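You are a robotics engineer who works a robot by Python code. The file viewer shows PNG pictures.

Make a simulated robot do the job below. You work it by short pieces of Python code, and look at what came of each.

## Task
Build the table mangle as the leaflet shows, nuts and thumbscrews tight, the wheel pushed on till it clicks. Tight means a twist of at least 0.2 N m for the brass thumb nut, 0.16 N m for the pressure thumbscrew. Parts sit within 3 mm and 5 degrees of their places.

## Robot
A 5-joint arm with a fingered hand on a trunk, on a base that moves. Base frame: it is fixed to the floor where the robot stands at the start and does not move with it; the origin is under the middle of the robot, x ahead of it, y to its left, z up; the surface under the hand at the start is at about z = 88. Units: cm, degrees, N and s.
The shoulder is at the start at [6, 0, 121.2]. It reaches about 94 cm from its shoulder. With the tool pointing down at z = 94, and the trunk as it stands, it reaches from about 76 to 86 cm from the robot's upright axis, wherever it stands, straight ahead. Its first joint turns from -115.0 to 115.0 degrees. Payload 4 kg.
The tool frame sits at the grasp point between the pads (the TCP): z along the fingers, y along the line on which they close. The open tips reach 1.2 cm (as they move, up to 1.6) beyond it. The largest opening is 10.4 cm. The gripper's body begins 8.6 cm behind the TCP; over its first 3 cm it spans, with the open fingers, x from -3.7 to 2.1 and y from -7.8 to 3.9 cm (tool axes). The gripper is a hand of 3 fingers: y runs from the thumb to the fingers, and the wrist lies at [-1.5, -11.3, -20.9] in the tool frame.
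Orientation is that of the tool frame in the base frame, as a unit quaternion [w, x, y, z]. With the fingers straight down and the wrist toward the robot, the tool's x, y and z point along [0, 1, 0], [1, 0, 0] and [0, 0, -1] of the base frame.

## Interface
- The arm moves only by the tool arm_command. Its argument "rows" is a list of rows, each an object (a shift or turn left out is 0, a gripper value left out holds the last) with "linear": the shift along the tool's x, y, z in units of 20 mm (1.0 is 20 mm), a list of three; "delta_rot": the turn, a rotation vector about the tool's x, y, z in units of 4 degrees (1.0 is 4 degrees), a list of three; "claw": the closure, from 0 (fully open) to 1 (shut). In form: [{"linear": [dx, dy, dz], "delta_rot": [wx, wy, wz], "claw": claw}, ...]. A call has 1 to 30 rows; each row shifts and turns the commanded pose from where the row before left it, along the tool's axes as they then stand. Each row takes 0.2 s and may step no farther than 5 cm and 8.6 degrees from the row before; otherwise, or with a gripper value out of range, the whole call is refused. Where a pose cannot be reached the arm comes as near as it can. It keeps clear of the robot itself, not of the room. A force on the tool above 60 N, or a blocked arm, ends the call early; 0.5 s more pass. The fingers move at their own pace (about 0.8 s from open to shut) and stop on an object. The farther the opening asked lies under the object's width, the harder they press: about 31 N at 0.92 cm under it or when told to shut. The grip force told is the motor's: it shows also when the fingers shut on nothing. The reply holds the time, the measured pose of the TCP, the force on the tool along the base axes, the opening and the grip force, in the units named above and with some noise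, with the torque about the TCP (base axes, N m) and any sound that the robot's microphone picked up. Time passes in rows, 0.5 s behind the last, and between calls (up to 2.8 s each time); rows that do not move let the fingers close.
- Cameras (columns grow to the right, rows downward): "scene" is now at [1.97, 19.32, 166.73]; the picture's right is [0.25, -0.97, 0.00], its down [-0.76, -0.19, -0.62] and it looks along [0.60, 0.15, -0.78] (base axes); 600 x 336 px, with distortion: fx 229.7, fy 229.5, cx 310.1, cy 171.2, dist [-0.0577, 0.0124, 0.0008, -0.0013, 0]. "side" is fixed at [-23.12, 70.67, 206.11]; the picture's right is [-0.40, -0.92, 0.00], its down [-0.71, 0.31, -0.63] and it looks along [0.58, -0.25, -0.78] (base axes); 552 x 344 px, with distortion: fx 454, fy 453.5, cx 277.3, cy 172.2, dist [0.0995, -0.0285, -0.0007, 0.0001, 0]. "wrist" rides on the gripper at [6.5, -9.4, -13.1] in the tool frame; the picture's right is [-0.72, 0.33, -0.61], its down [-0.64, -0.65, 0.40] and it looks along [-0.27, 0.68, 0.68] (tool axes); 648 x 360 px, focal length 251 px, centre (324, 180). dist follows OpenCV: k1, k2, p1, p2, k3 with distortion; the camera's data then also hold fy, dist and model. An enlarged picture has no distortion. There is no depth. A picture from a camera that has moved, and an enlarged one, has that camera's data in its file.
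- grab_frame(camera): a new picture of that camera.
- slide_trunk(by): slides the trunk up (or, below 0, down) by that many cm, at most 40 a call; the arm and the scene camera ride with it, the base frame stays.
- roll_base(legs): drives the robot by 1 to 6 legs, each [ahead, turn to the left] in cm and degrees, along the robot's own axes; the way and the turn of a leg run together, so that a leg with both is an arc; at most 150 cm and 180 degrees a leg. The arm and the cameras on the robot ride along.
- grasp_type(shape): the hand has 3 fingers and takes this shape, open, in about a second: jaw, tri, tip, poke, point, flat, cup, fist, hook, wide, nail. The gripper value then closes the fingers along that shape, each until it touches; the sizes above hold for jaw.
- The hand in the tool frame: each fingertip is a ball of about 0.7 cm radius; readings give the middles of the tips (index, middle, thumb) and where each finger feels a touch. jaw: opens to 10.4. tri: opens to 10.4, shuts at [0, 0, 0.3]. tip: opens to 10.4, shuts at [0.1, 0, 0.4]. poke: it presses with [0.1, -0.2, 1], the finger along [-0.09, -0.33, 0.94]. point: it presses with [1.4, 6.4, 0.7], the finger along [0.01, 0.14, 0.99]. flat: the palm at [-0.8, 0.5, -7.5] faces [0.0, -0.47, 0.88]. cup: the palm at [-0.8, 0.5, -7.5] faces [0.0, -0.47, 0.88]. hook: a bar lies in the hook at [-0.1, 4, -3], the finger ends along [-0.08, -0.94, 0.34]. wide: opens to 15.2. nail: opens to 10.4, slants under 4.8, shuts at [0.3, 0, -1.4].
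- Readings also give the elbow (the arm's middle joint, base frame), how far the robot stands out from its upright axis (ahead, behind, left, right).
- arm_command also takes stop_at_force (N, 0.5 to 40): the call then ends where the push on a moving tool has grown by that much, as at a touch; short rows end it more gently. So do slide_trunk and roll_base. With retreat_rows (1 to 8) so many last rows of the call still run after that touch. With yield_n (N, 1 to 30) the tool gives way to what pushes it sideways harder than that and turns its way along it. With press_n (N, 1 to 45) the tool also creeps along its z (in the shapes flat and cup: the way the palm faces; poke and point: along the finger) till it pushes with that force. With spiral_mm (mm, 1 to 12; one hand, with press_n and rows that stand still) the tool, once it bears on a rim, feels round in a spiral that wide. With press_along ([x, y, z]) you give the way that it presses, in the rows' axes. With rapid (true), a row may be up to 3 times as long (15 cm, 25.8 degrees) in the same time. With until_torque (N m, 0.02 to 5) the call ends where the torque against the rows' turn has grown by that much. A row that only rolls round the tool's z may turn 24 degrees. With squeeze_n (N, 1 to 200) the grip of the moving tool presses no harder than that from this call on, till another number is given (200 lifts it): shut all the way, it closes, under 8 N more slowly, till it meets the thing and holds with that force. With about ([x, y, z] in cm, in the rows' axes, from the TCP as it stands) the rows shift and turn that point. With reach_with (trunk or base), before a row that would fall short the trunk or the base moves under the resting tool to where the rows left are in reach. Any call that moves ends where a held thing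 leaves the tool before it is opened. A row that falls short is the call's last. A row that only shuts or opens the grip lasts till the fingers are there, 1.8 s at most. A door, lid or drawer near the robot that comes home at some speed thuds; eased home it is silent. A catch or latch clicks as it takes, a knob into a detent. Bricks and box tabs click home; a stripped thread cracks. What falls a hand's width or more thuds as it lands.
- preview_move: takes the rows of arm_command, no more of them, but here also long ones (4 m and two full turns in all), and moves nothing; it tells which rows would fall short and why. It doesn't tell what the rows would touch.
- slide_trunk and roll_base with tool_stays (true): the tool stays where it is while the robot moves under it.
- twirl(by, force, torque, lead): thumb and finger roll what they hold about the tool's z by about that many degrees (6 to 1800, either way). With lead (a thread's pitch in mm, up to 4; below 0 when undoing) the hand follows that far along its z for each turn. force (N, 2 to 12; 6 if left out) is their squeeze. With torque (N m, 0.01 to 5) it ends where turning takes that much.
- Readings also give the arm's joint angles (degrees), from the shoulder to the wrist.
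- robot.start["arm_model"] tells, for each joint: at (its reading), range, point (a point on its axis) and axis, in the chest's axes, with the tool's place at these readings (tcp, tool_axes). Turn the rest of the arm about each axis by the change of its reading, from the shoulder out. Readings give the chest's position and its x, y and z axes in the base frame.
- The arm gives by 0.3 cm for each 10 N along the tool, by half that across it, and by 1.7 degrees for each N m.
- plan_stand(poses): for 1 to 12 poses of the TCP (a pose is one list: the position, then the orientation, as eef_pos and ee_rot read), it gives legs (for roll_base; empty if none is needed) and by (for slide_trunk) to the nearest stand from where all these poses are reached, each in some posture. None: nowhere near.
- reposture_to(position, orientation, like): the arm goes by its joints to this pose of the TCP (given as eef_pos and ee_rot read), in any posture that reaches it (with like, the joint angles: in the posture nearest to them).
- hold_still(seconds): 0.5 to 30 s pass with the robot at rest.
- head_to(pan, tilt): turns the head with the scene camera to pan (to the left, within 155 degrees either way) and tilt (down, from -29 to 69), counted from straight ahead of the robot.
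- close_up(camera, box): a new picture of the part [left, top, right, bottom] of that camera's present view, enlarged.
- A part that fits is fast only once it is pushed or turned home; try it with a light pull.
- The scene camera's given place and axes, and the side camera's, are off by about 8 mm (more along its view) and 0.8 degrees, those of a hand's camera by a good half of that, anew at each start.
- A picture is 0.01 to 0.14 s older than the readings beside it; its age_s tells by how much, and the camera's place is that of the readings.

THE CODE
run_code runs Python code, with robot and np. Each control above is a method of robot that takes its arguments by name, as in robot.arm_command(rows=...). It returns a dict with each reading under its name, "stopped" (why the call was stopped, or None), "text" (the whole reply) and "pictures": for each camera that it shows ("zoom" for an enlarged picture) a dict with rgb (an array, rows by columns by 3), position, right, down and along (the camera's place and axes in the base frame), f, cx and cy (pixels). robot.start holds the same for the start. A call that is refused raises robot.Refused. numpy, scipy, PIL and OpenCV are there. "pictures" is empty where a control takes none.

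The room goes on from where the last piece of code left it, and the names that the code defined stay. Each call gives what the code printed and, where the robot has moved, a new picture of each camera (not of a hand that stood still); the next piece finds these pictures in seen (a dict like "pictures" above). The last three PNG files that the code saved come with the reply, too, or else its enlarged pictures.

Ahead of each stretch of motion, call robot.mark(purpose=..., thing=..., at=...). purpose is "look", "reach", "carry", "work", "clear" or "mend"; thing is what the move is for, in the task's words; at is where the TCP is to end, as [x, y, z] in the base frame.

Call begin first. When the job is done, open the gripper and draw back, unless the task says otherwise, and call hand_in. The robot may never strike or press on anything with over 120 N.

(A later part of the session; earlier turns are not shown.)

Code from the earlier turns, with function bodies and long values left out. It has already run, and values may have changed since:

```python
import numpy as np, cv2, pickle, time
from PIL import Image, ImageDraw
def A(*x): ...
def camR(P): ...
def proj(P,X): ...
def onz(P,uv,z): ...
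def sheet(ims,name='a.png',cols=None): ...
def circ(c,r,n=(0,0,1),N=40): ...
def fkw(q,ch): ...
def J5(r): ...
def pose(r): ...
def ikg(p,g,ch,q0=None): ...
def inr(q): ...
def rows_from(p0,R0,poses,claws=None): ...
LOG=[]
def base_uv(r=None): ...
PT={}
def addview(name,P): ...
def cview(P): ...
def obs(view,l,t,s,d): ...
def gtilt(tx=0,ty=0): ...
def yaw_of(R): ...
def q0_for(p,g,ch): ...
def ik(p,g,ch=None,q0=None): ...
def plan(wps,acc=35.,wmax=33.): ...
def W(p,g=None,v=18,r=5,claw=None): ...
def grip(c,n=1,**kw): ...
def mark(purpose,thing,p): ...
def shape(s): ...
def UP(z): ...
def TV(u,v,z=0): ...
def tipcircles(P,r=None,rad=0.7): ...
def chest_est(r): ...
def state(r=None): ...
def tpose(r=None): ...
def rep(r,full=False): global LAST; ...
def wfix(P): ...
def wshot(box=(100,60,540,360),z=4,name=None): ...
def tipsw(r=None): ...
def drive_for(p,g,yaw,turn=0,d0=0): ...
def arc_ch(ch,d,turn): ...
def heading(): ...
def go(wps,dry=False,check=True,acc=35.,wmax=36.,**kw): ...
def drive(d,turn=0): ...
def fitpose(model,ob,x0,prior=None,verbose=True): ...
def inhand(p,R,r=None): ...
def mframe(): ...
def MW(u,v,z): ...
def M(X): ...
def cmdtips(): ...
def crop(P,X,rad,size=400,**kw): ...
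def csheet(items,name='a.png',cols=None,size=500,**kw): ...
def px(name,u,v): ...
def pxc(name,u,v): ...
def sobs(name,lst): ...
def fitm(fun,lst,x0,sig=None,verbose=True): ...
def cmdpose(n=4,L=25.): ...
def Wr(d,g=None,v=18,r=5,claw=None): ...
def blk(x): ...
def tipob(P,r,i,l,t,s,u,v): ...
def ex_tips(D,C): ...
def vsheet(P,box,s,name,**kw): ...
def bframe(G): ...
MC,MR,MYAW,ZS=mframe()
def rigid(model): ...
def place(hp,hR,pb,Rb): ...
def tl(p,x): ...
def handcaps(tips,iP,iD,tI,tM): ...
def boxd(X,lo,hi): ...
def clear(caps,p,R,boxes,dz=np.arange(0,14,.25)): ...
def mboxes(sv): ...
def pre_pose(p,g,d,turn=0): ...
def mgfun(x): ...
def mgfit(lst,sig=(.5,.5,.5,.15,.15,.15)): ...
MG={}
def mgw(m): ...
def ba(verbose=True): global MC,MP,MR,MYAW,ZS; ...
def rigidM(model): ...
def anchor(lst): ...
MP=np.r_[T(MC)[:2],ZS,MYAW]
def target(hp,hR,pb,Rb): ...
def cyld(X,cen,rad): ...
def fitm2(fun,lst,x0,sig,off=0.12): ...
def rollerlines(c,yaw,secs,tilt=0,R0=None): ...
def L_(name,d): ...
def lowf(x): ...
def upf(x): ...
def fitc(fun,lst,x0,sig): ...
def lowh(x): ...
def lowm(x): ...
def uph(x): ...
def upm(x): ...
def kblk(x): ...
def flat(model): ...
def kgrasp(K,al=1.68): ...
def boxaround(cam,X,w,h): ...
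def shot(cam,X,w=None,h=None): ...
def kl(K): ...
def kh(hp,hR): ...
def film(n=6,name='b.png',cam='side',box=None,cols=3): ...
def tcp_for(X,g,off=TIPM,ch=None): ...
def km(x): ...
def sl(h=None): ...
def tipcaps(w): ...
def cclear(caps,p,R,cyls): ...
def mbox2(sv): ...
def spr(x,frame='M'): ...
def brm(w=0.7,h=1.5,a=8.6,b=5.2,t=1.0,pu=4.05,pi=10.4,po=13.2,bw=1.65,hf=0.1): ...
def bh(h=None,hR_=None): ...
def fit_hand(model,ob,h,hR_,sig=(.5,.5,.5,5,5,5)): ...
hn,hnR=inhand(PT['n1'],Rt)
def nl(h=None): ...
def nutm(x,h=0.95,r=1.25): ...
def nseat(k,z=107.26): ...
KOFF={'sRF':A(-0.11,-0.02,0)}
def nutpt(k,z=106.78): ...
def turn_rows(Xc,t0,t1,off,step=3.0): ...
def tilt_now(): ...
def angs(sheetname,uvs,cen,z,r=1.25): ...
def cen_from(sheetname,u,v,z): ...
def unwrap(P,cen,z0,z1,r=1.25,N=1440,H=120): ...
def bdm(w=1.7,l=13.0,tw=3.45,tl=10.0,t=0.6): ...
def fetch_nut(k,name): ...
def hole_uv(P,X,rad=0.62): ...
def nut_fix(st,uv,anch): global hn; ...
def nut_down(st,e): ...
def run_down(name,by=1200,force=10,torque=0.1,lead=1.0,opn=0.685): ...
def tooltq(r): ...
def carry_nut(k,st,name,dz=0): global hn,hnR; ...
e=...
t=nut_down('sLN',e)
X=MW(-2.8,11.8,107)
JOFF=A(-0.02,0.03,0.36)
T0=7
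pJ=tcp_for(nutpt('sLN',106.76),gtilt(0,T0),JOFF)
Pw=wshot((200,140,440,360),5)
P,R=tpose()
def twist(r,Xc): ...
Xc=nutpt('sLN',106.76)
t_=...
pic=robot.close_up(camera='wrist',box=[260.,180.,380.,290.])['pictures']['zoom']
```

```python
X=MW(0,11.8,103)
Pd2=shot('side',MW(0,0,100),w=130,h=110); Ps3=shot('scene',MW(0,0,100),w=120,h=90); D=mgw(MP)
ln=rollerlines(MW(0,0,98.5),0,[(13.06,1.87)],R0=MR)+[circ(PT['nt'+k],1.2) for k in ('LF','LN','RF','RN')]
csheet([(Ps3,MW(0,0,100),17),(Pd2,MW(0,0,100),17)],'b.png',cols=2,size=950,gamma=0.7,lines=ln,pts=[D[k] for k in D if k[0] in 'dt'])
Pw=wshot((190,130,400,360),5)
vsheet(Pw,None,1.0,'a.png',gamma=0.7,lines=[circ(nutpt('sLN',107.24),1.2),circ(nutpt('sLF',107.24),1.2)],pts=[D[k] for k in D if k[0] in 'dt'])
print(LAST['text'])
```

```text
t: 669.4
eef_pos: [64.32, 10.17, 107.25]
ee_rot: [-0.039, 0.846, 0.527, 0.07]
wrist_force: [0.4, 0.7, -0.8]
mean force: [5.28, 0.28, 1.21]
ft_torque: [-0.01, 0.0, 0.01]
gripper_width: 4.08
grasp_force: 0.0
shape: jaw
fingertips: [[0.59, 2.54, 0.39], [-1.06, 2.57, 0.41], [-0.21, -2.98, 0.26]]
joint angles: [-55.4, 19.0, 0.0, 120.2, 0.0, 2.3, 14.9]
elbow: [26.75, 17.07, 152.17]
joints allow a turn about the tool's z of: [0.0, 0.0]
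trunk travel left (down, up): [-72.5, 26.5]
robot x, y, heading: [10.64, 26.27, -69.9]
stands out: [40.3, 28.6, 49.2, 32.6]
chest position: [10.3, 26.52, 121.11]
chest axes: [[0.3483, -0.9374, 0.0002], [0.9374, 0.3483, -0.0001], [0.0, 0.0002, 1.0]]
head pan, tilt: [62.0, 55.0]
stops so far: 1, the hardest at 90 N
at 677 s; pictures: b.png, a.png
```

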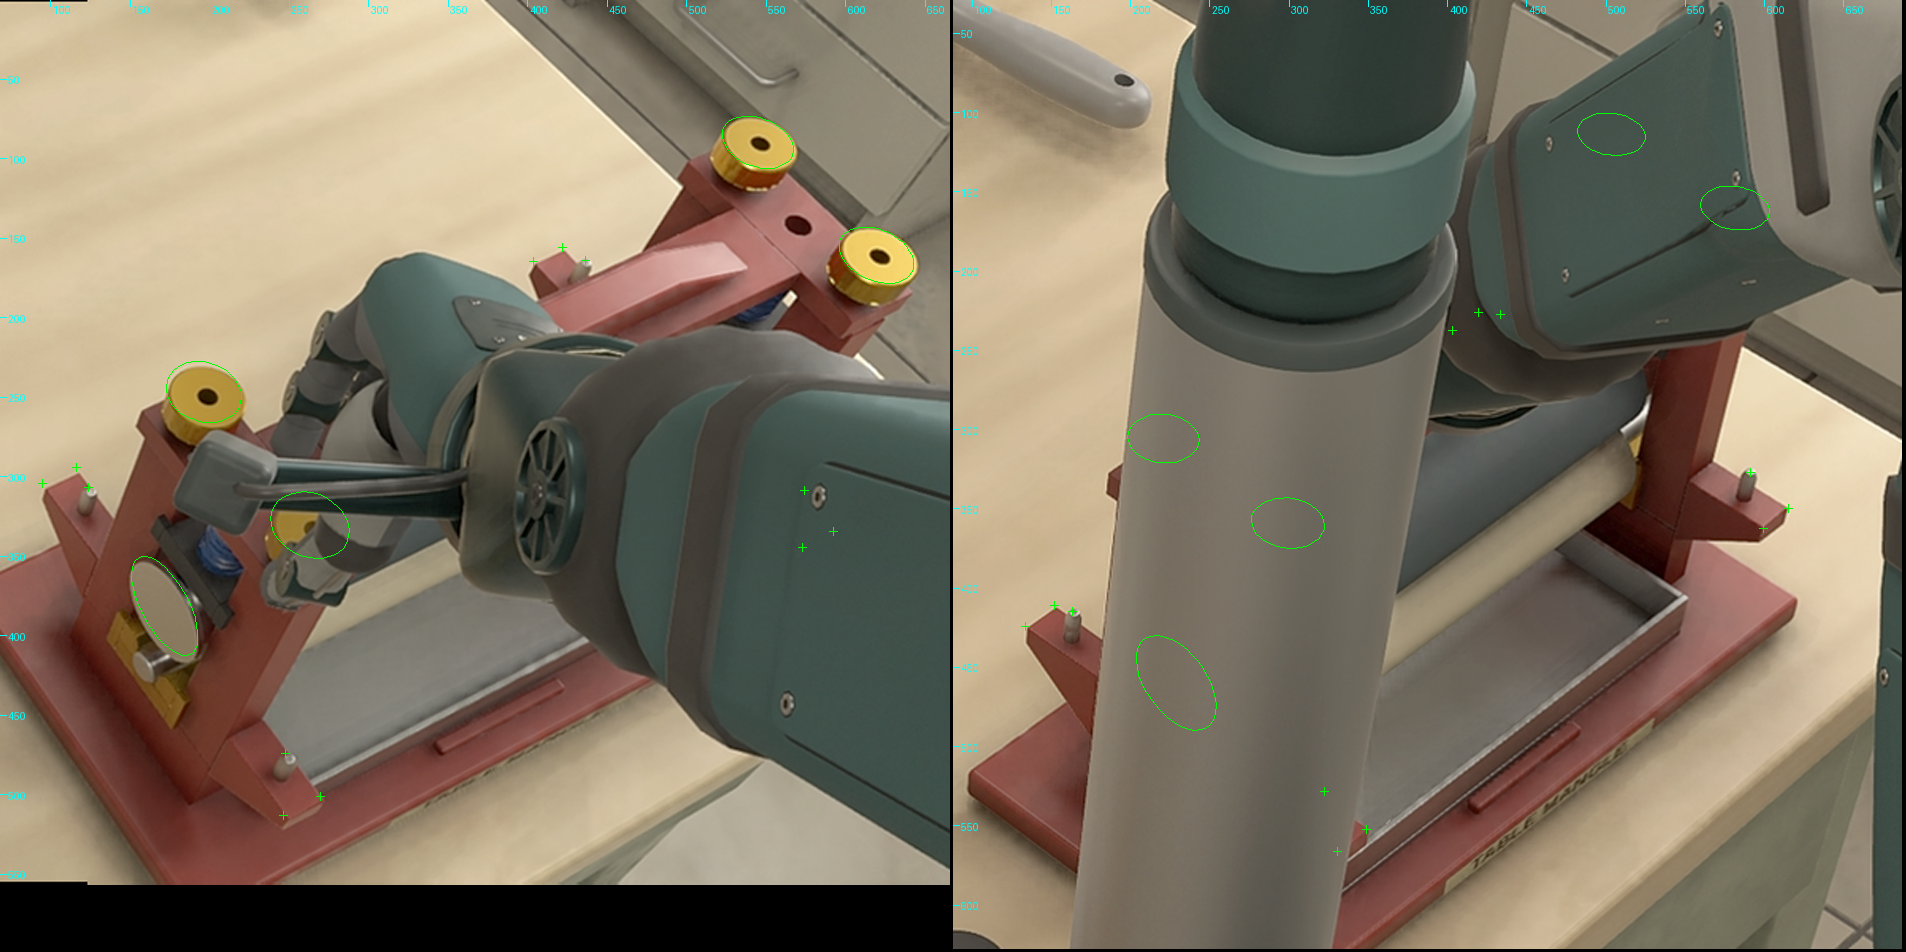

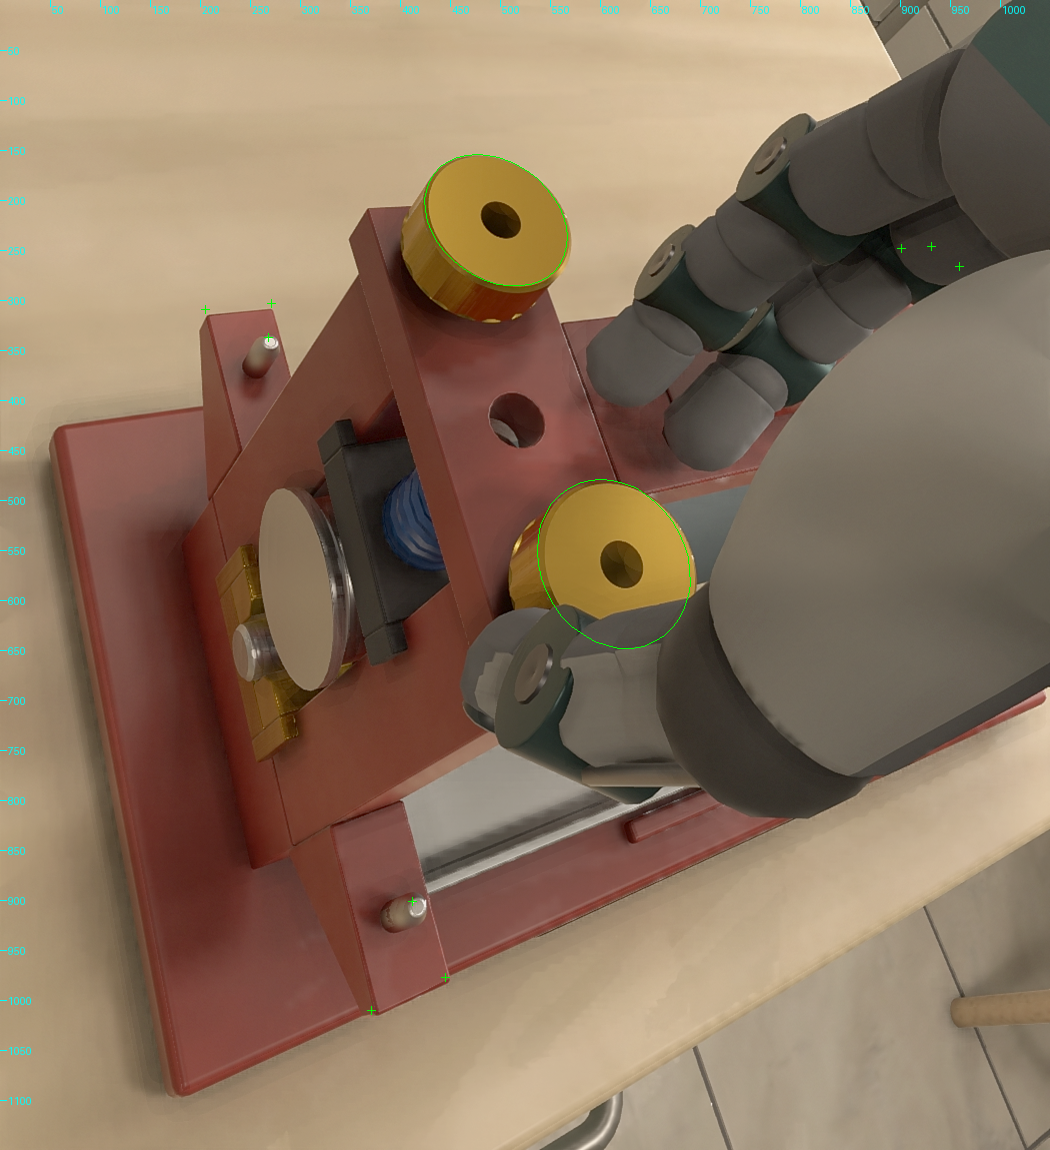

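```python
NOFF=A(0.05,-0.08,0.33); T0=8
Xc=nutpt('sLN',106.74); pJ=tcp_for(Xc,gtilt(0,T0),NOFF)
mark('mend','near-left brass thumb nut',pJ)
Pc=cmdpose()[0]
go([W(Pc+TV(-0.5,0.3,0.6),v=5,r=0.5),W(pJ+UP(2.0),v=8,r=0.5),W(pJ+UP(2.7),gtilt(0,T0),v=8)],stop_at_force=None) if False else None
go([W(Pc+TV(-0.4,0.2,1.8),v=6,r=0.8),W(pJ+UP(2.7),gtilt(0,T0),v=8)])
shape('tip')
go([W(pJ+UP(1.7),v=1.6,r=0.4,claw=0.67),W(pJ,v=4)],squeeze_n=17)
X=MW(-2.8,11.8,107)
Pw=wshot((270,185,360,275),6); Pn0=Pw
csheet([(Pw,X,2.0)],'a.png',size=900,gamma=0.65,lines=[circ(nutpt('sLN',107.24),.33)],pts=list(tipsw()))
P,R=tpose(); print(R.T@(Xc-P))
```

```text
t=680.1 tcp=[ 63.07 -12.38 109.95] F=[0.5, 0.4, -0.8] T=[-0.03, 0.01, -0.02] w=3.65 g=0.1 q=[-56.9  15.5 118.7   8.  -13.4] stop=None
   | stops so far: 1, the hardest at 90 N
   err [-0.13 -0.06  0.17] yaw -22.13 g [ 0.142 -0.001  0.99 ]
t=681.0 tcp=[ 63.06 -12.36 109.85] F=[0.2, -0.2, 0.7] T=[0.01, 0.01, -0.02] w=9.13 g=0.0 q=[-56.9  15.6 118.7   8.  -13.2] stop=None
   | stops so far: 1, the hardest at 90 N
   tips [[0.0, 5.85, 0.22], [-0.92, -0.4, -4.29], [0.02, -5.85, 0.15]]
t=683.5 tcp=[ 63.24 -12.37 107.04] F=[-0.1, 0.8, 0.5] T=[0.05, 0.02, -0.02] w=3.03 g=0.0 q=[-57.   19.  119.6   3.6 -13.1] stop=None
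   | stops so far: 1, the hardest at 90 N
   err [ 0.04 -0.05 -0.04] yaw -22.27 g [ 0.139 -0.001  0.99 ]
[ 0.077 -0.137  0.29 ]
at 684 s; pictures: scene, wrist, side, a.png
```

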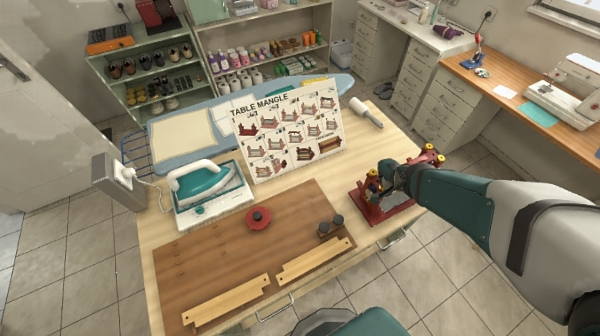

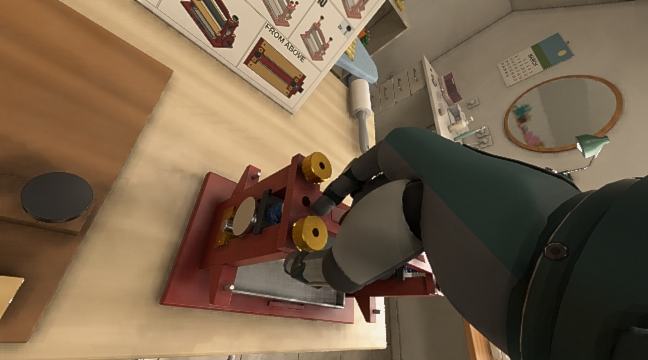

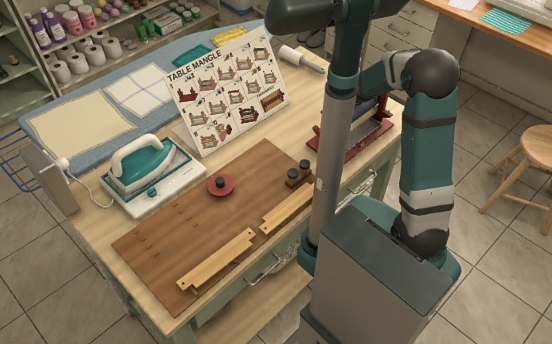

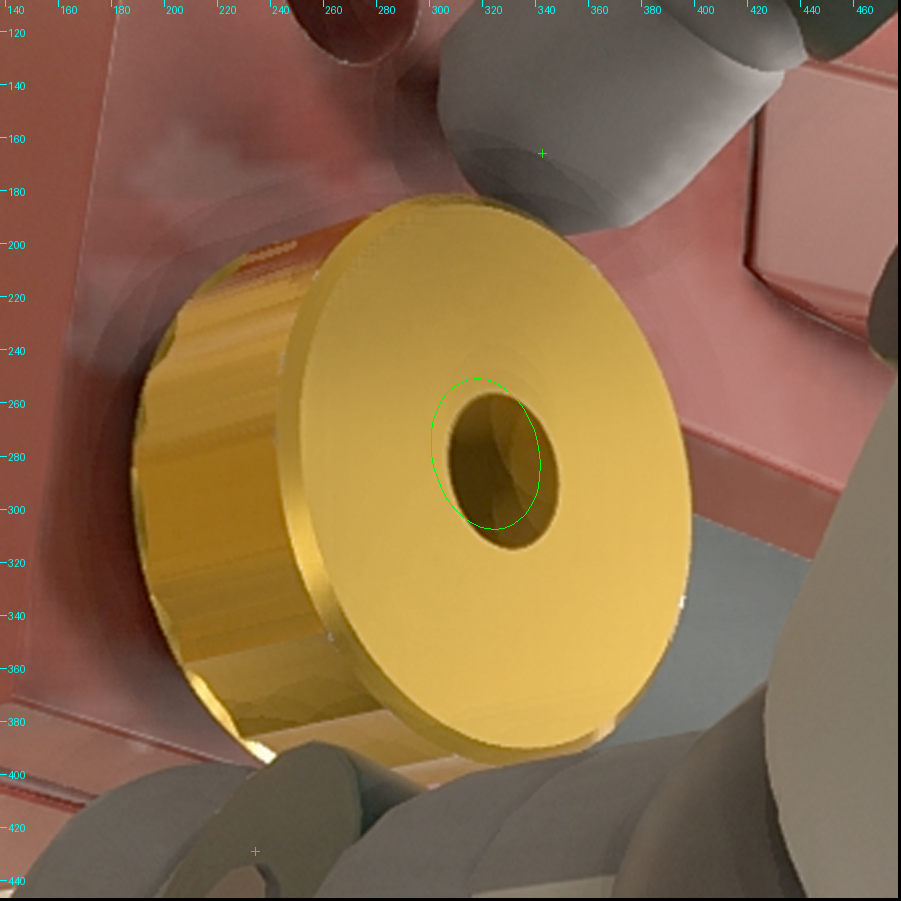

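```python
P_,px_=px('a.png',503,471); P,R=tpose(); Xk=onz(cview(P_),px_,107.24); KOFF['sLN']=(M(Xk)-MG['sLN'])*A(1,1,0); print(KOFF['sLN'])
Xc=nutpt('sLN',106.74); Pc,Rc=cmdpose(); off=Rc.T@(Xc-Pc); print('act',R.T@(Xc-P),'cmd',off)
def wz(box=(283.,208.,337.,256.)):
    p=robot.close_up(camera='wrist',box=[262.,200.,370.,260.])['pictures']['zoom']; p['cam']='wrist'; p['r']=LOG[-1]; return wfix(p)
def gap(r): f=A(r['fingertips']); return round(float(np.linalg.norm(f[0]-f[2])),2)
mark('work','near-left brass thumb nut',pJ)
pics=[wz()]
grip(1.0,1,squeeze_n=17); print(LAST['fingertips'],gap(LAST),tooltq(LAST),'twist',twist(LAST,Xc))
t_=tilt_now()
if gap(LAST)>2.95:
  for t1 in (4,0,-4,-8,-12):
    rows=turn_rows(Xc,t_,t1,off,step=4); t_=t1
    r=rep(robot.arm_command(rows=rows)); tw=twist(r,Xc); f=A(r['fingertips']); print('  >>',t1,f[0],f[2],gap(r),tooltq(r),'twist',tw)
    pics.append(wz())
    if r['stopped'] or tw>0.25 or gap(r)<2.9 or np.linalg.norm(r['wrist_force'])>12 or abs(f[2][0])>0.45: break
grip(0.67,1); pics.append(wz())
sheet([Image.fromarray(p['rgb']) for p in pics],'b.png',cols=3)
```

```text
[-0.11 -0.11  0.  ]
act [-0.043 -0.144  0.307] cmd [-0.027 -0.168  0.089]
t=689.6 tcp=[ 63.36 -12.35 107.06] F=[-0.55, 0.01, 2.94] T=[0.0, 0.02, 0.01] w=1.53 g=16.7 q=[-57.1  19.1 119.4   3.7 -13.2] stop=None
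   | touch: [[0.18, 0.89, 0.34], -, [-0.21, -1.42, 0.19]]
   | stops so far: 1, the hardest at 90 N
[[0.2, 0.98, 0.29], [-0.89, -0.32, -5.47], [-0.21, -1.6, 0.23]] 2.61 (array([ 0.018, -0.001, -0.013]), array([-0.8,  0.5,  0.1])) twist 0.011
t=691.4 tcp=[ 63.31 -12.42 107.03] F=[-0.63, 0.27, 3.82] T=[-0.02, 0.0, -0.02] w=3.71 g=0.0 q=[-57.   19.1 119.5   3.5 -13.1] stop=None
   | stops so far: 1, the hardest at 90 N
at 692 s; pictures: scene, wrist, side, b.png
```

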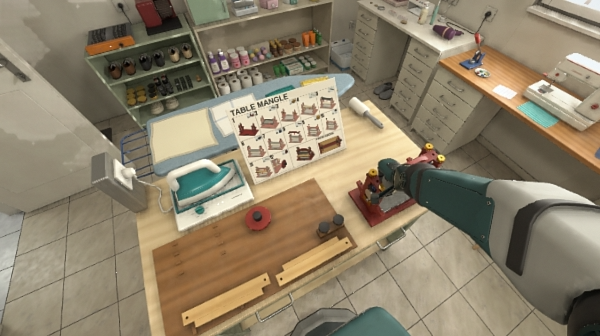

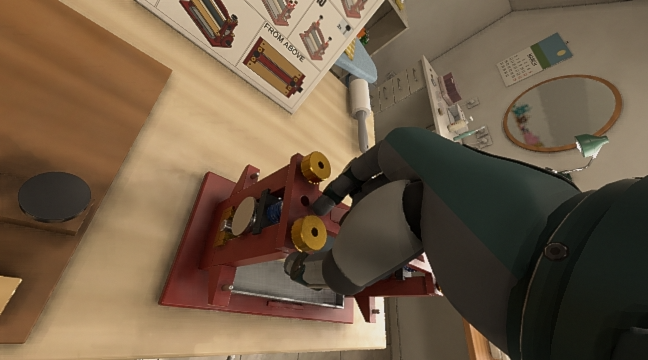

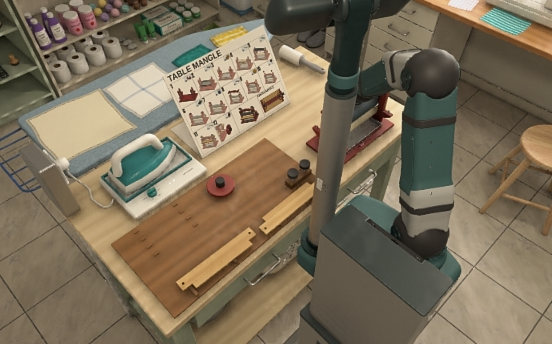

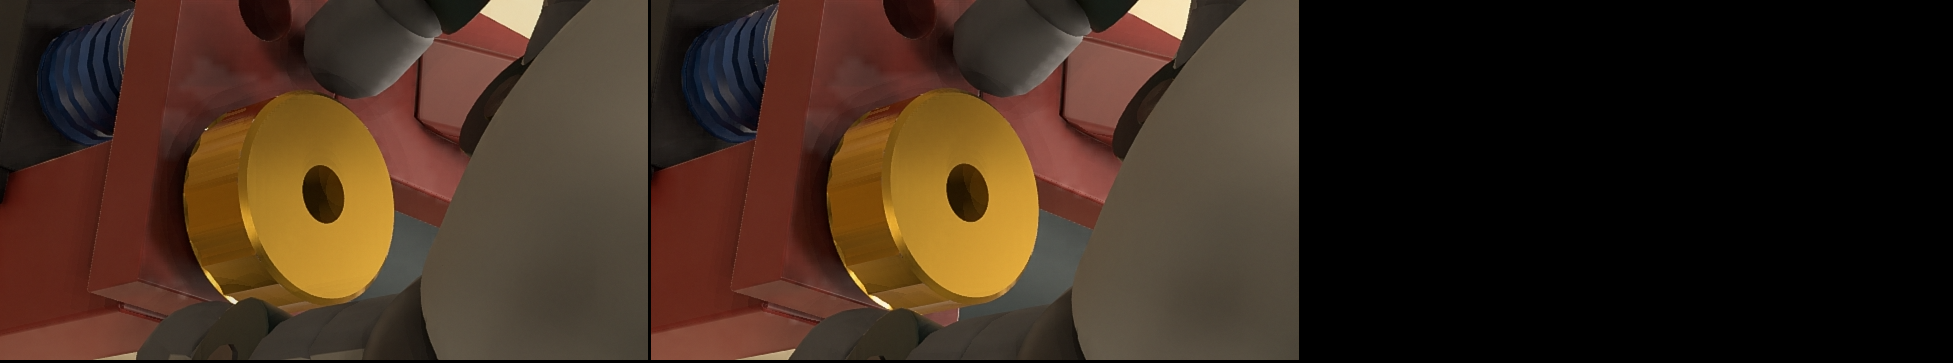

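```python
def rd():
    r=robot.hold_still(seconds=0.5); x={k:v for k,v in r.items() if k!='pictures'}; x['stand']=LOG[-1]['stand']; LOG.append(x)
    global LAST; LAST=r
    f=A(r['fingertips']); print('   t',r['t'],'gap',gap(r),'w',r['gripper_width'],'g',r['grasp_force'],f[0],f[2],r.get('touch'),'F',r['mean force'],r['wrist_force'],'Tz',r['ft_torque'][2]); return r
go([Wr(UP(0.17),v=2,claw=0.71)],squeeze_n=13)
pics=[]
grip(1.0,1,squeeze_n=13); print(LAST['fingertips'],gap(LAST)); pics.append(wz())
for i in range(2): rd(); pics.append(wz())
if gap(LAST)<2.4: grip(0.67,1)
sheet([Image.fromarray(p['rgb']) for p in pics],'b.png',cols=3)
print(film(3,name=None,cam='scene',box=boxaround('scene',MW(0,0,99),100,56)))
```

```text
t=695.7 tcp=[ 63.2  -12.45 107.06] F=[-0.6, 0.1, -0.3] T=[0.01, 0.01, 0.05] w=3.17 g=0.0 q=[-56.9  19.  119.5   3.8 -13.2] stop=None
   | stops so far: 1, the hardest at 90 N
   err [ 0.01 -0.22 -0.04] yaw -22.28 g [0.14  0.001 0.99 ]
t=697.2 tcp=[ 63.17 -12.44 106.97] F=[-1.31, -0.9, 0.62] T=[0.0, -0.02, 0.0] w=1.95 g=13.1 q=[-56.9  19.1 119.5   3.8 -13.2] stop=None
   | touch: [[0.09, 1.15, 0.27], -, [0.01, -1.39, 0.21]]
   | stops so far: 1, the hardest at 90 N
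[[0.19, 1.41, 0.34], [-0.96, -0.33, -5.27], [-0.06, -1.59, 0.16]] 3.02
   t 698.1 gap 3.05 w 1.9 g 13.3 [0.04 1.46 0.26] [-0.06 -1.59  0.16] [[0.03, 1.05, 0.26], None, [-0.02, -1.36, 0.18]] F [-1.64, -1.5, -0.56] [-2.4, -1.5, -0.2] Tz 0.0
   t 698.9 gap 3.05 w 1.9 g 13.3 [0.04 1.46 0.26] [-0.06 -1.59  0.16] [[0.0, 1.18, 0.31], None, [0.01, -1.42, 0.22]] F [-1.96, -1.51, 0.11] [-2.5, -1.7, -0.2] Tz 0.01
[0, 0]
at 700 s; pictures: scene, wrist, side, b.png
```

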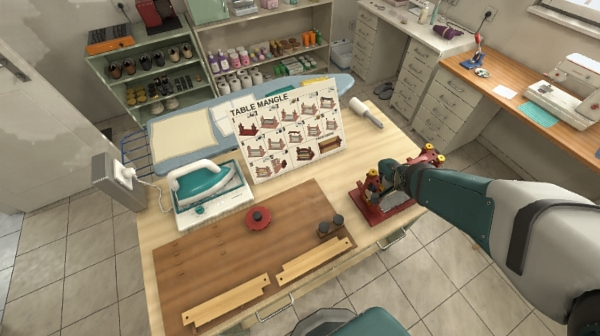

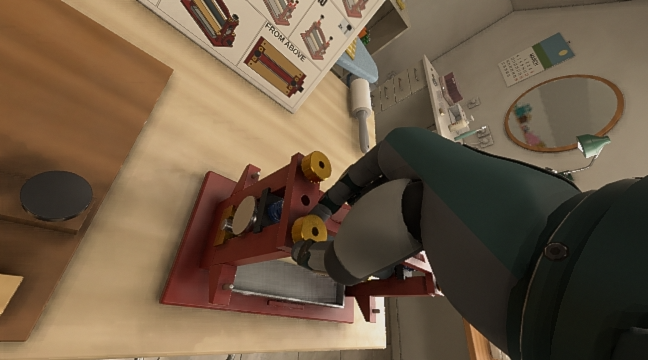

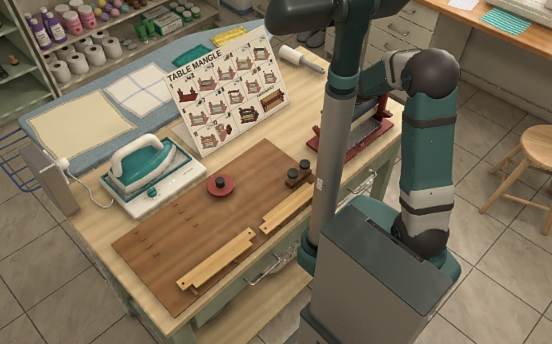

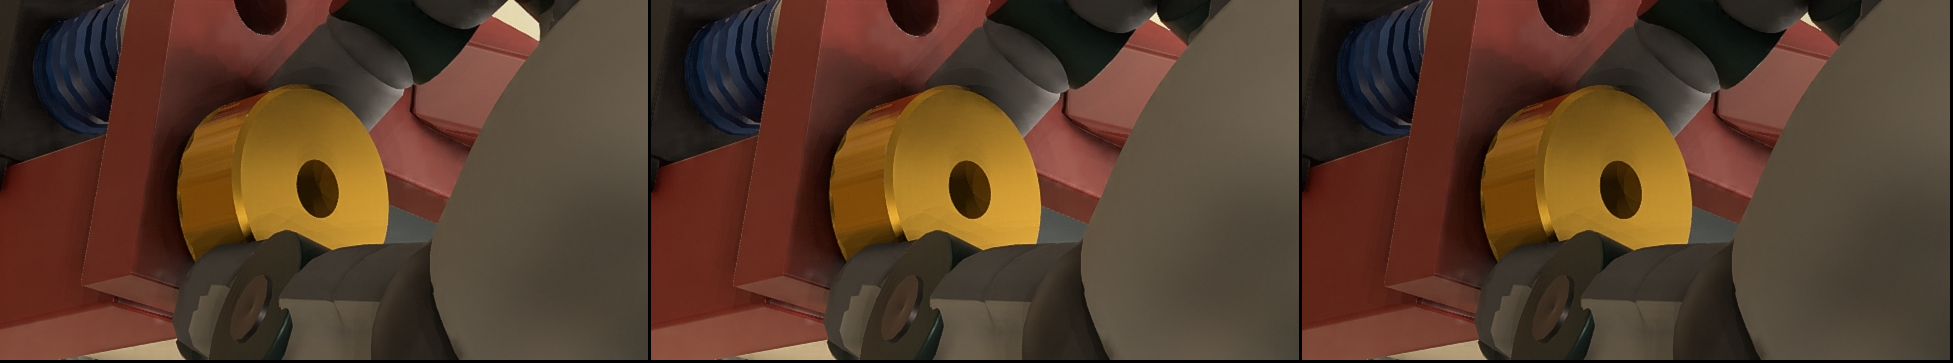

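```python
Pc,Rc=cmdpose(); P,R=tpose(); off=Rc.T@(Xc-Pc); print('act',R.T@(Xc-P),'cmd',off)
off=A(0.02,off[1],0.25)
t_=tilt_now(); pics=[pics[-1]]
for t1 in (4,0,-4,-8,-12):
    rows=turn_rows(Xc,t_,t1,off,step=4); t_=t1
    r=rep(robot.arm_command(rows=rows)); tw=twist(r,Xc); f=A(r['fingertips']); print('  >>',t1,f[0],f[2],gap(r),tooltq(r),'twist',tw)
    pics.append(wz())
    if r['stopped'] or tw>0.25 or gap(r)<2.65 or np.linalg.norm(r['wrist_force'])>12 or abs(f[2][0])>0.45: break
grip(0.67,1)
sheet([Image.fromarray(p['rgb']) for p in pics],'b.png',cols=3)
def unw(pics,k='sLN',name='a.png'):
    out=[]
    for p in pics:
        c=cview(p); X0=nutpt(k,107.24); uv=hole2(c,X0); cen=onz(c,uv,107.24)
        out.append(unwrap(p,cen,106.05,107.2,H=70)[:,720:1440])
    im=np.vstack(out); I=Image.fromarray((255*(im/255.)**0.6).astype(np.uint8)).resize((1440,140*len(out)),Image.BICUBIC); Dd=ImageDraw.Draw(I)
    for a in range(0,180,10): Dd.line([(a*8,0),(a*8,8)],fill=(0,255,255)); Dd.text((a*8+2,6),str(a),fill=(0,255,255))
    I.save(name)
def hole2(c,X):
    uv=proj(c,X); s=c['f']/((X-c['position'])@camR(c)[:,2]); h=int(0.62*s); u0,v0=int(uv[0])-h,int(uv[1])-h
    im=cv2.GaussianBlur(np.asarray(c['rgb'])[v0:v0+2*h,u0:u0+2*h,0],(0,0),1.2)
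    t,m=cv2.threshold(im,0,255,cv2.THRESH_BINARY_INV+cv2.THRESH_OTSU)
    cs=max(cv2.findContours(m,cv2.RETR_EXTERNAL,cv2.CHAIN_APPROX_NONE)[0],key=cv2.contourArea); e=cv2.fitEllipse(cv2.convexHull(cs)); return A(u0+e[0][0]+.5,v0+e[0][1]+.5)
unw(pics)
```

```text
act [-0.057 -0.124  0.243] cmd [-0.14  -0.095  0.347]
t=705.1 tcp=[ 63.22 -12.51 107.02] F=[-2.4, -3.0, 0.6] T=[-0.01, 0.01, 0.0] w=1.85 g=13.2 q=[-56.4  19.2 119.2   4.4  -6.7] stop=None
   | touch: [[0.22, 1.01, 0.29], -, [0.05, -1.37, 0.26]]
   | stops so far: 1, the hardest at 90 N
  >> 4 [0.1  1.3  0.33] [-0.19 -1.49  0.17] 2.81 (array([ 0.009, -0.011, -0.001]), array([-3.3, -2. , -0.4])) twist -0.006
t=706.7 tcp=[ 63.14 -12.54 106.96] F=[-4.3, -3.1, -0.2] T=[-0.01, -0.01, 0.06] w=2.0 g=12.8 q=[-55.9  19.2 119.5   4.2  -0.5] stop=None
   | touch: [[0.19, 0.97, 0.28], -, [-0.08, -1.33, 0.2]]
   | stops so far: 1, the hardest at 90 N
  >> 0 [0.1  1.3  0.33] [-0.23 -1.56  0.2 ] 2.88 (array([-0.012, -0.007, -0.06 ]), array([-4. , -3.5,  0.2])) twist 0.051
t=708.3 tcp=[ 63.07 -12.54 106.99] F=[-4.3, -3.9, 1.2] T=[-0.02, 0.0, 0.14] w=1.83 g=13.2 q=[-55.4  19.  120.1   3.7   6.5] stop=None
   | touch: [[0.09, 1.01, 0.27], -, [-0.09, -1.38, 0.16]]
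   | stops so far: 1, the hardest at 90 N
  >> -4 [0.16 1.44 0.31] [-0.24 -1.43  0.2 ] 2.9 (array([ 0.003, -0.019, -0.14 ]), array([-5. , -2.8, -1.6])) twist 0.132
t=709.8 tcp=[ 63.14 -12.49 107.05] F=[-7.6, -7.6, -0.3] T=[-0.01, 0.0, 0.13] w=1.87 g=12.9 q=[-55.1  18.8 120.7   3.   12.9] stop=None
   | touch: [[0.07, 1.0, 0.29], -, [-0.25, -1.29, 0.05]]
   | stops so far: 1, the hardest at 90 N
  >> -8 [0.16 1.44 0.31] [-0.28 -1.45  0.14] 2.93 (array([ 0.014, -0.009, -0.129]), array([-10. ,  -3.7,  -1.1])) twist 0.118
t=711.5 tcp=[ 63.03 -12.46 106.97] F=[-5.8, -7.6, -0.1] T=[-0.03, 0.0, 0.19] w=1.82 g=12.6 q=[-54.7  18.5 122.1   1.   18.9] stop=None
   | touch: [[0.17, 1.08, 0.29], -, [-0.3, -1.13, 0.11]]
   | stops so far: 1, the hardest at 90 N
  >> -12 [0.16 1.44 0.31] [-0.4  -1.35  0.23] 2.85 (array([ 0.024, -0.026, -0.189]), array([-9.3, -1.2, -1.8])) twist 0.187
t=713.9 tcp=[ 63.02 -12.58 107.07] F=[-1.12, -2.84, 0.83] T=[-0.05, -0.04, -0.03] w=3.41 g=0.2 q=[-54.6  18.4 122.1   0.9  18.9] stop=None
   | stops so far: 1, the hardest at 90 N
at 714 s; pictures: scene, wrist, side, b.png, a.png
```

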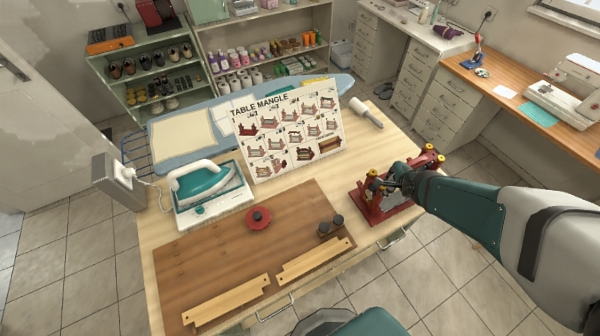

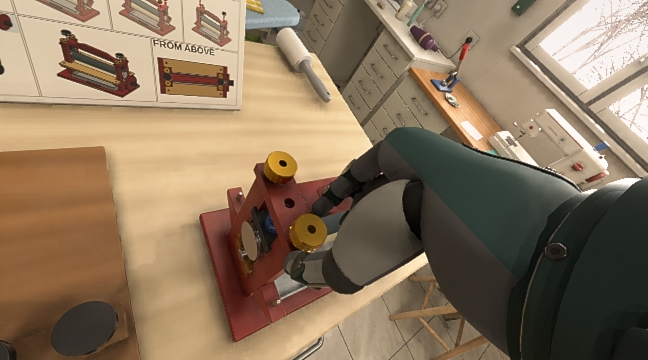

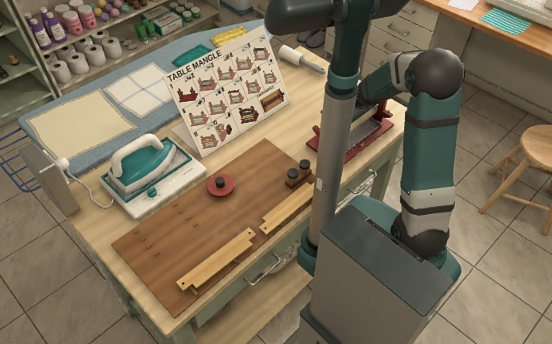

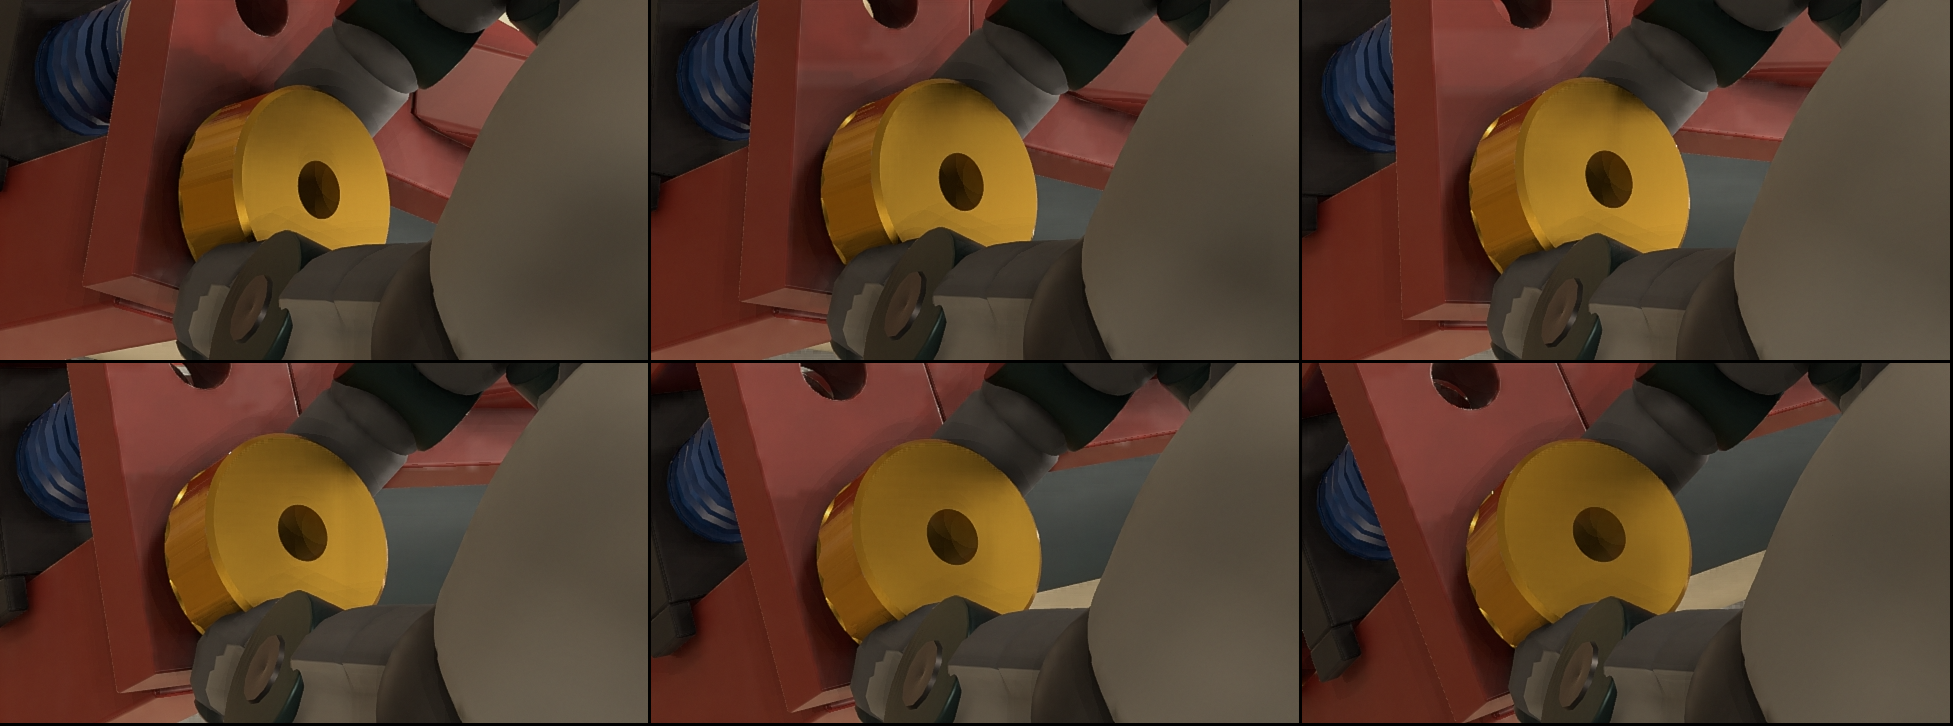

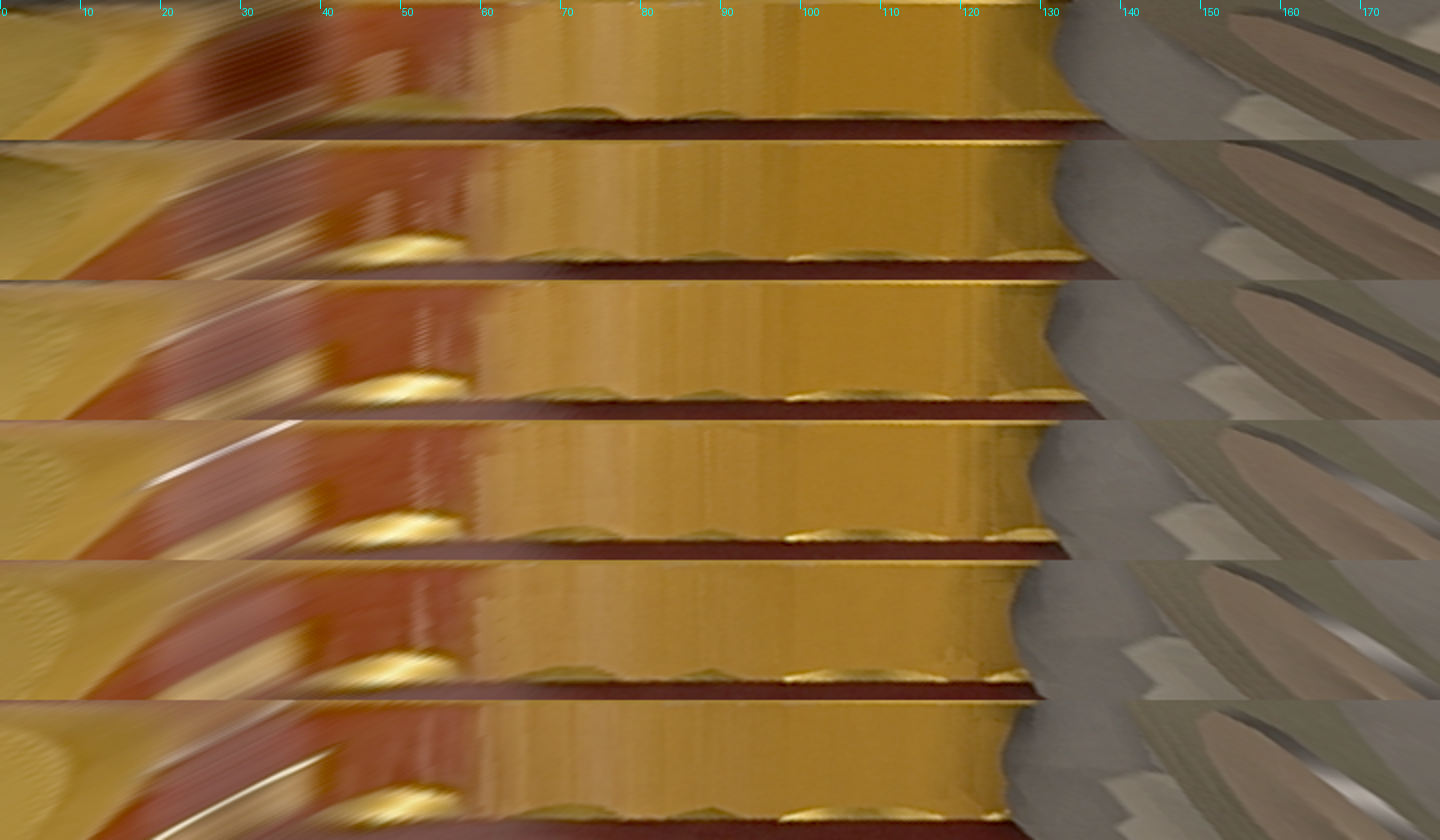

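```python
def tighten(Xc,name,t0=8,steps=(-3,-7,-11,-15,-19,-23),sq=14,goal=0.245,offx=-0.08,offy=-0.1,offz=0.33,mingap=2.55,opn=0.67,pre=True):
    off=A(offx,offy,offz)
    if pre: go([W(tcp_for(Xc,gtilt(0,t0),off),gtilt(0,t0),v=5)],wmax=36.)
    P,R=tpose(); print('   part in tool',R.T@(Xc-P))
    mark('work',name,P)
    grip(1.0,1,squeeze_n=sq); print('   gap',gap(LAST),LAST['fingertips'][0],LAST['fingertips'][2],tooltq(LAST)); best=0; t_=t0
    if gap(LAST)>mingap and not LAST['stopped']:
        for t1 in steps:
            rows=turn_rows(Xc,t_,t1,off,step=3.8); t_=t1
            r=robot.arm_command(rows=rows); x={k:v for k,v in r.items() if k!='pictures'}; x['stand']=LOG[-1]['stand']; LOG.append(x); globals()['LAST']=r
            tw=twist(r,Xc); best=max(best,tw); f=A(r['fingertips']); P,R=tpose()
            print('  >>',t1,f[0],f[2],gap(r),tooltq(r),'part',(R.T@(Xc-P)).round(2),'TWIST',tw,r['stopped'] or '',[l for l in r['text'].split('\n') if 'sound' in l or 'heard' in l])
            if r['stopped'] or tw>goal or gap(r)<mingap or np.linalg.norm(r['wrist_force'])>15 or max(abs(f[2][0]),abs(f[0][0]))>0.62: break
    grip(opn,1); return best
b=tighten(nutpt('sLN',106.78),'near-left brass thumb nut'); print(b)
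```

```text
t=719.9 tcp=[ 63.14 -12.33 107.06] F=[-0.4, 0.5, 0.7] T=[0.02, 0.01, -0.03] w=3.32 g=0.1 q=[-57.   18.9 119.6   3.9 -13.2] stop=None
   | stops so far: 1, the hardest at 90 N
   err [-0.07 -0.01 -0.03] yaw -22.19 g [0.139 0.002 0.99 ]
   part in tool [-0.046 -0.042  0.294]
t=721.0 tcp=[ 63.17 -12.34 107.07] F=[0.28, 0.02, 0.87] T=[-0.03, -0.02, 0.02] w=1.45 g=5.9 q=[-57.   18.9 119.6   3.8 -13.2] stop=None
   | touch: [[0.02, 1.04, 0.45], -, [0.0, -1.45, 0.33]]
   | stops so far: 1, the hardest at 90 N
   gap 2.92 [0.12, 1.22, 0.36] [-0.03, -1.7, 0.35] (array([-0.024, -0.029, -0.017]), array([-0.5,  1.4,  0.7]))
  >> -3 [0.11 0.97 0.43] [-0.15 -1.76  0.31] 2.74 (array([ 0.053, -0.006, -0.037]), array([ 5.2,  0.2, -2.6])) part [-0.29 -0.18  0.23] TWIST 0.049  []
  >> -7 [0.14 0.9  0.28] [ 0.08 -1.53  0.3 ] 2.43 (array([-0.028,  0.029, -0.114]), array([10.7,  2.2,  1.6])) part [-0.31 -0.12  0.26] TWIST 0.117  []
t=727.3 tcp=[ 63.39 -12.18 107.02] F=[1.58, 1.86, -0.1] T=[0.02, 0.01, 0.0] w=3.61 g=0.1 q=[-55.6  18.9 120.5   3.1  11.9] stop=None
   | stops so far: 1, the hardest at 90 N
0.117
at 727 s; pictures: scene, wrist, side
```

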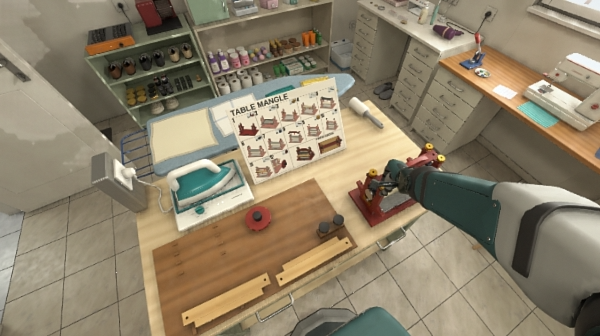

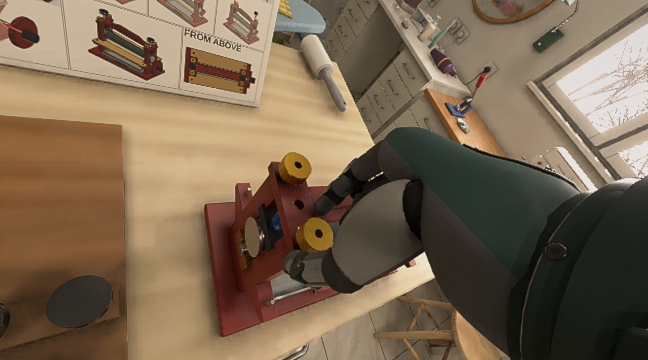

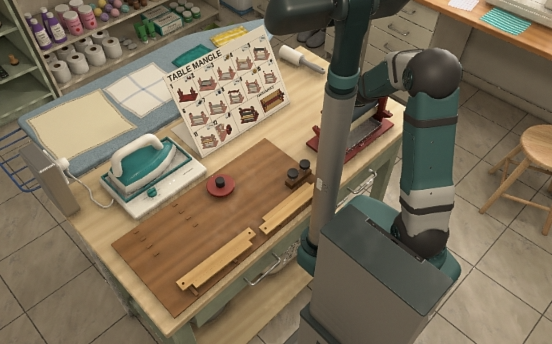

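```python
def rel_turn(t0,t1,off,step=3.5):
    """rows that swing the hand about the point `off` (tool frame), from the arm's present joints"""
    P,R,q,ch=state(); Xc=P+R@off; poses=[]; n=max(1,int(round(abs(t1-t0)/step)))
    for t in np.linspace(t0,t1,n+1):
        g=gtilt(0,t); p=A(Xc)
        for i in range(3): q,e=ikg(p,g,ch,q); p=A(Xc)-fkw(q,ch)[1]@off
        poses.append(fkw(ikg(p,g,ch,q)[0],ch))
    return rows_from(*poses[0],poses[1:])
def tighten(Xc,name,t0=10,t1=-25,first=4,sq=14,goal=0.245,offx=0.0,offy=-0.1,offz=0.33,mingap=2.2,opn=0.67,pre=True,fmax=19):
    off=A(offx,offy,offz)
    if pre: go([W(tcp_for(Xc,gtilt(0,t0),off),gtilt(0,t0),v=5)],wmax=36.)
    P,R=tpose(); print('   part in tool',R.T@(Xc-P)); rows=rel_turn(t0,t1,off)
    mark('work',name,P)
    grip(1.0,2,squeeze_n=sq); print('   gap',gap(LAST),LAST['fingertips'][0],LAST['fingertips'][2],tooltq(LAST)); best=0
    if gap(LAST)>mingap and not LAST['stopped']:
        for rr in [rows[:first]]+[[x] for x in rows[first:]]:
            r=robot.arm_command(rows=rr); x={k:v for k,v in r.items() if k!='pictures'}; x['stand']=LOG[-1]['stand']; LOG.append(x); globals()['LAST']=r
            tw=twist(r,Xc); best=max(best,tw); f=A(r['fingertips']); P,R=tpose()
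            print('  >>',round(np.degrees(np.arcsin((R.T@A(0,0,-1))[0]))),f[0],f[2],gap(r),r['grasp_force'],tooltq(r),'part',(R.T@(Xc-P)).round(2),'TWIST',tw,r['stopped'] or '',[l for l in r['text'].split('\n') if 'sound' in l or 'heard' in l] or '')
            if r['stopped'] or tw>goal or gap(r)<mingap or np.linalg.norm(r['wrist_force'])>fmax or max(abs(f[2][0]),abs(f[0][0]))>0.7: break
    grip(opn,1); return best
b=tighten(nutpt('sLN',106.78),'near-left brass thumb nut',t0=6); print(b)
```

```text
t=729.8 tcp=[ 63.2  -12.42 107.19] F=[0.1, 0.6, 0.1] T=[-0.01, -0.03, -0.01] w=3.6 g=0.0 q=[-56.7  18.9 119.3   4.4  -9.7] stop=None
   | stops so far: 1, the hardest at 90 N
   err [ 0.02 -0.01  0.08] yaw -25.26 g [0.102 0.    0.995]
   part in tool [ 0.008 -0.127  0.406]
t=731.7 tcp=[ 63.18 -12.4  107.09] F=[0.08, -0.19, 0.27] T=[0.02, -0.02, 0.05] w=2.03 g=14.0 q=[-56.7  19.  119.3   4.4  -9.7] stop=None
   | touch: [[-0.01, 0.98, 0.38], -, [0.02, -1.4, 0.24]]
   | stops so far: 1, the hardest at 90 N
   gap 3.34 [-0.07, 1.41, 0.32] [-0.11, -1.93, 0.32] (array([-0.023,  0.022, -0.048]), array([-0.1,  0.5,  0.7]))
  >> -8 [-0.05  1.45  0.38] [-0.33 -1.83  0.31] 3.29 13.7 (array([-0.008, -0.001, -0.102]), array([-3.1,  0.6, -1. ])) part [-0.01 -0.06  0.31] TWIST 0.098  
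  >> -11 [-0.05  1.45  0.38] [ 0.14 -1.92  0.28] 3.38 14.1 (array([-0.005,  0.001, -0.093]), array([-0.6,  1.6,  0.1])) part [-0.04 -0.04  0.3 ] TWIST 0.09  
  >> -15 [-0.05  1.45  0.38] [ 0.05 -1.98  0.22] 3.44 14.1 (array([ 0.012, -0.011, -0.121]), array([ 0. ,  1.8, -0.1])) part [-0.13 -0.04  0.32] TWIST 0.119  
  >> -18 [0.26 1.42 0.38] [ 0.01 -1.92  0.39] 3.35 13.7 (array([ 0.024, -0.002, -0.118]), array([ 1.3, -2.4, -0.5])) part [-0.01 -0.06  0.35] TWIST 0.118  
  >> -21 [0.26 1.42 0.38] [ 0.02 -1.81  0.29] 3.24 13.9 (array([ 0.032, -0.002, -0.159]), array([-0.6, -0.7,  0.3])) part [-0.04 -0.05  0.37] TWIST 0.159  
  >> -25 [0.17 1.38 0.38] [ 0.02 -1.81  0.29] 3.19 14.3 (array([ 0.044, -0.02 , -0.244]), array([ 0.2, -1.4, -0.4])) part [-0.06 -0.08  0.38] TWIST 0.238  
t=741.8 tcp=[ 62.95 -12.58 107.06] F=[-0.24, 0.01, 0.02] T=[0.02, 0.01, 0.0] w=3.56 g=0.1 q=[-53.7  17.7 127.6  -9.   37.8] stop=None
   | stops so far: 1, the hardest at 90 N
0.238
at 742 s; pictures: scene, wrist, side
```

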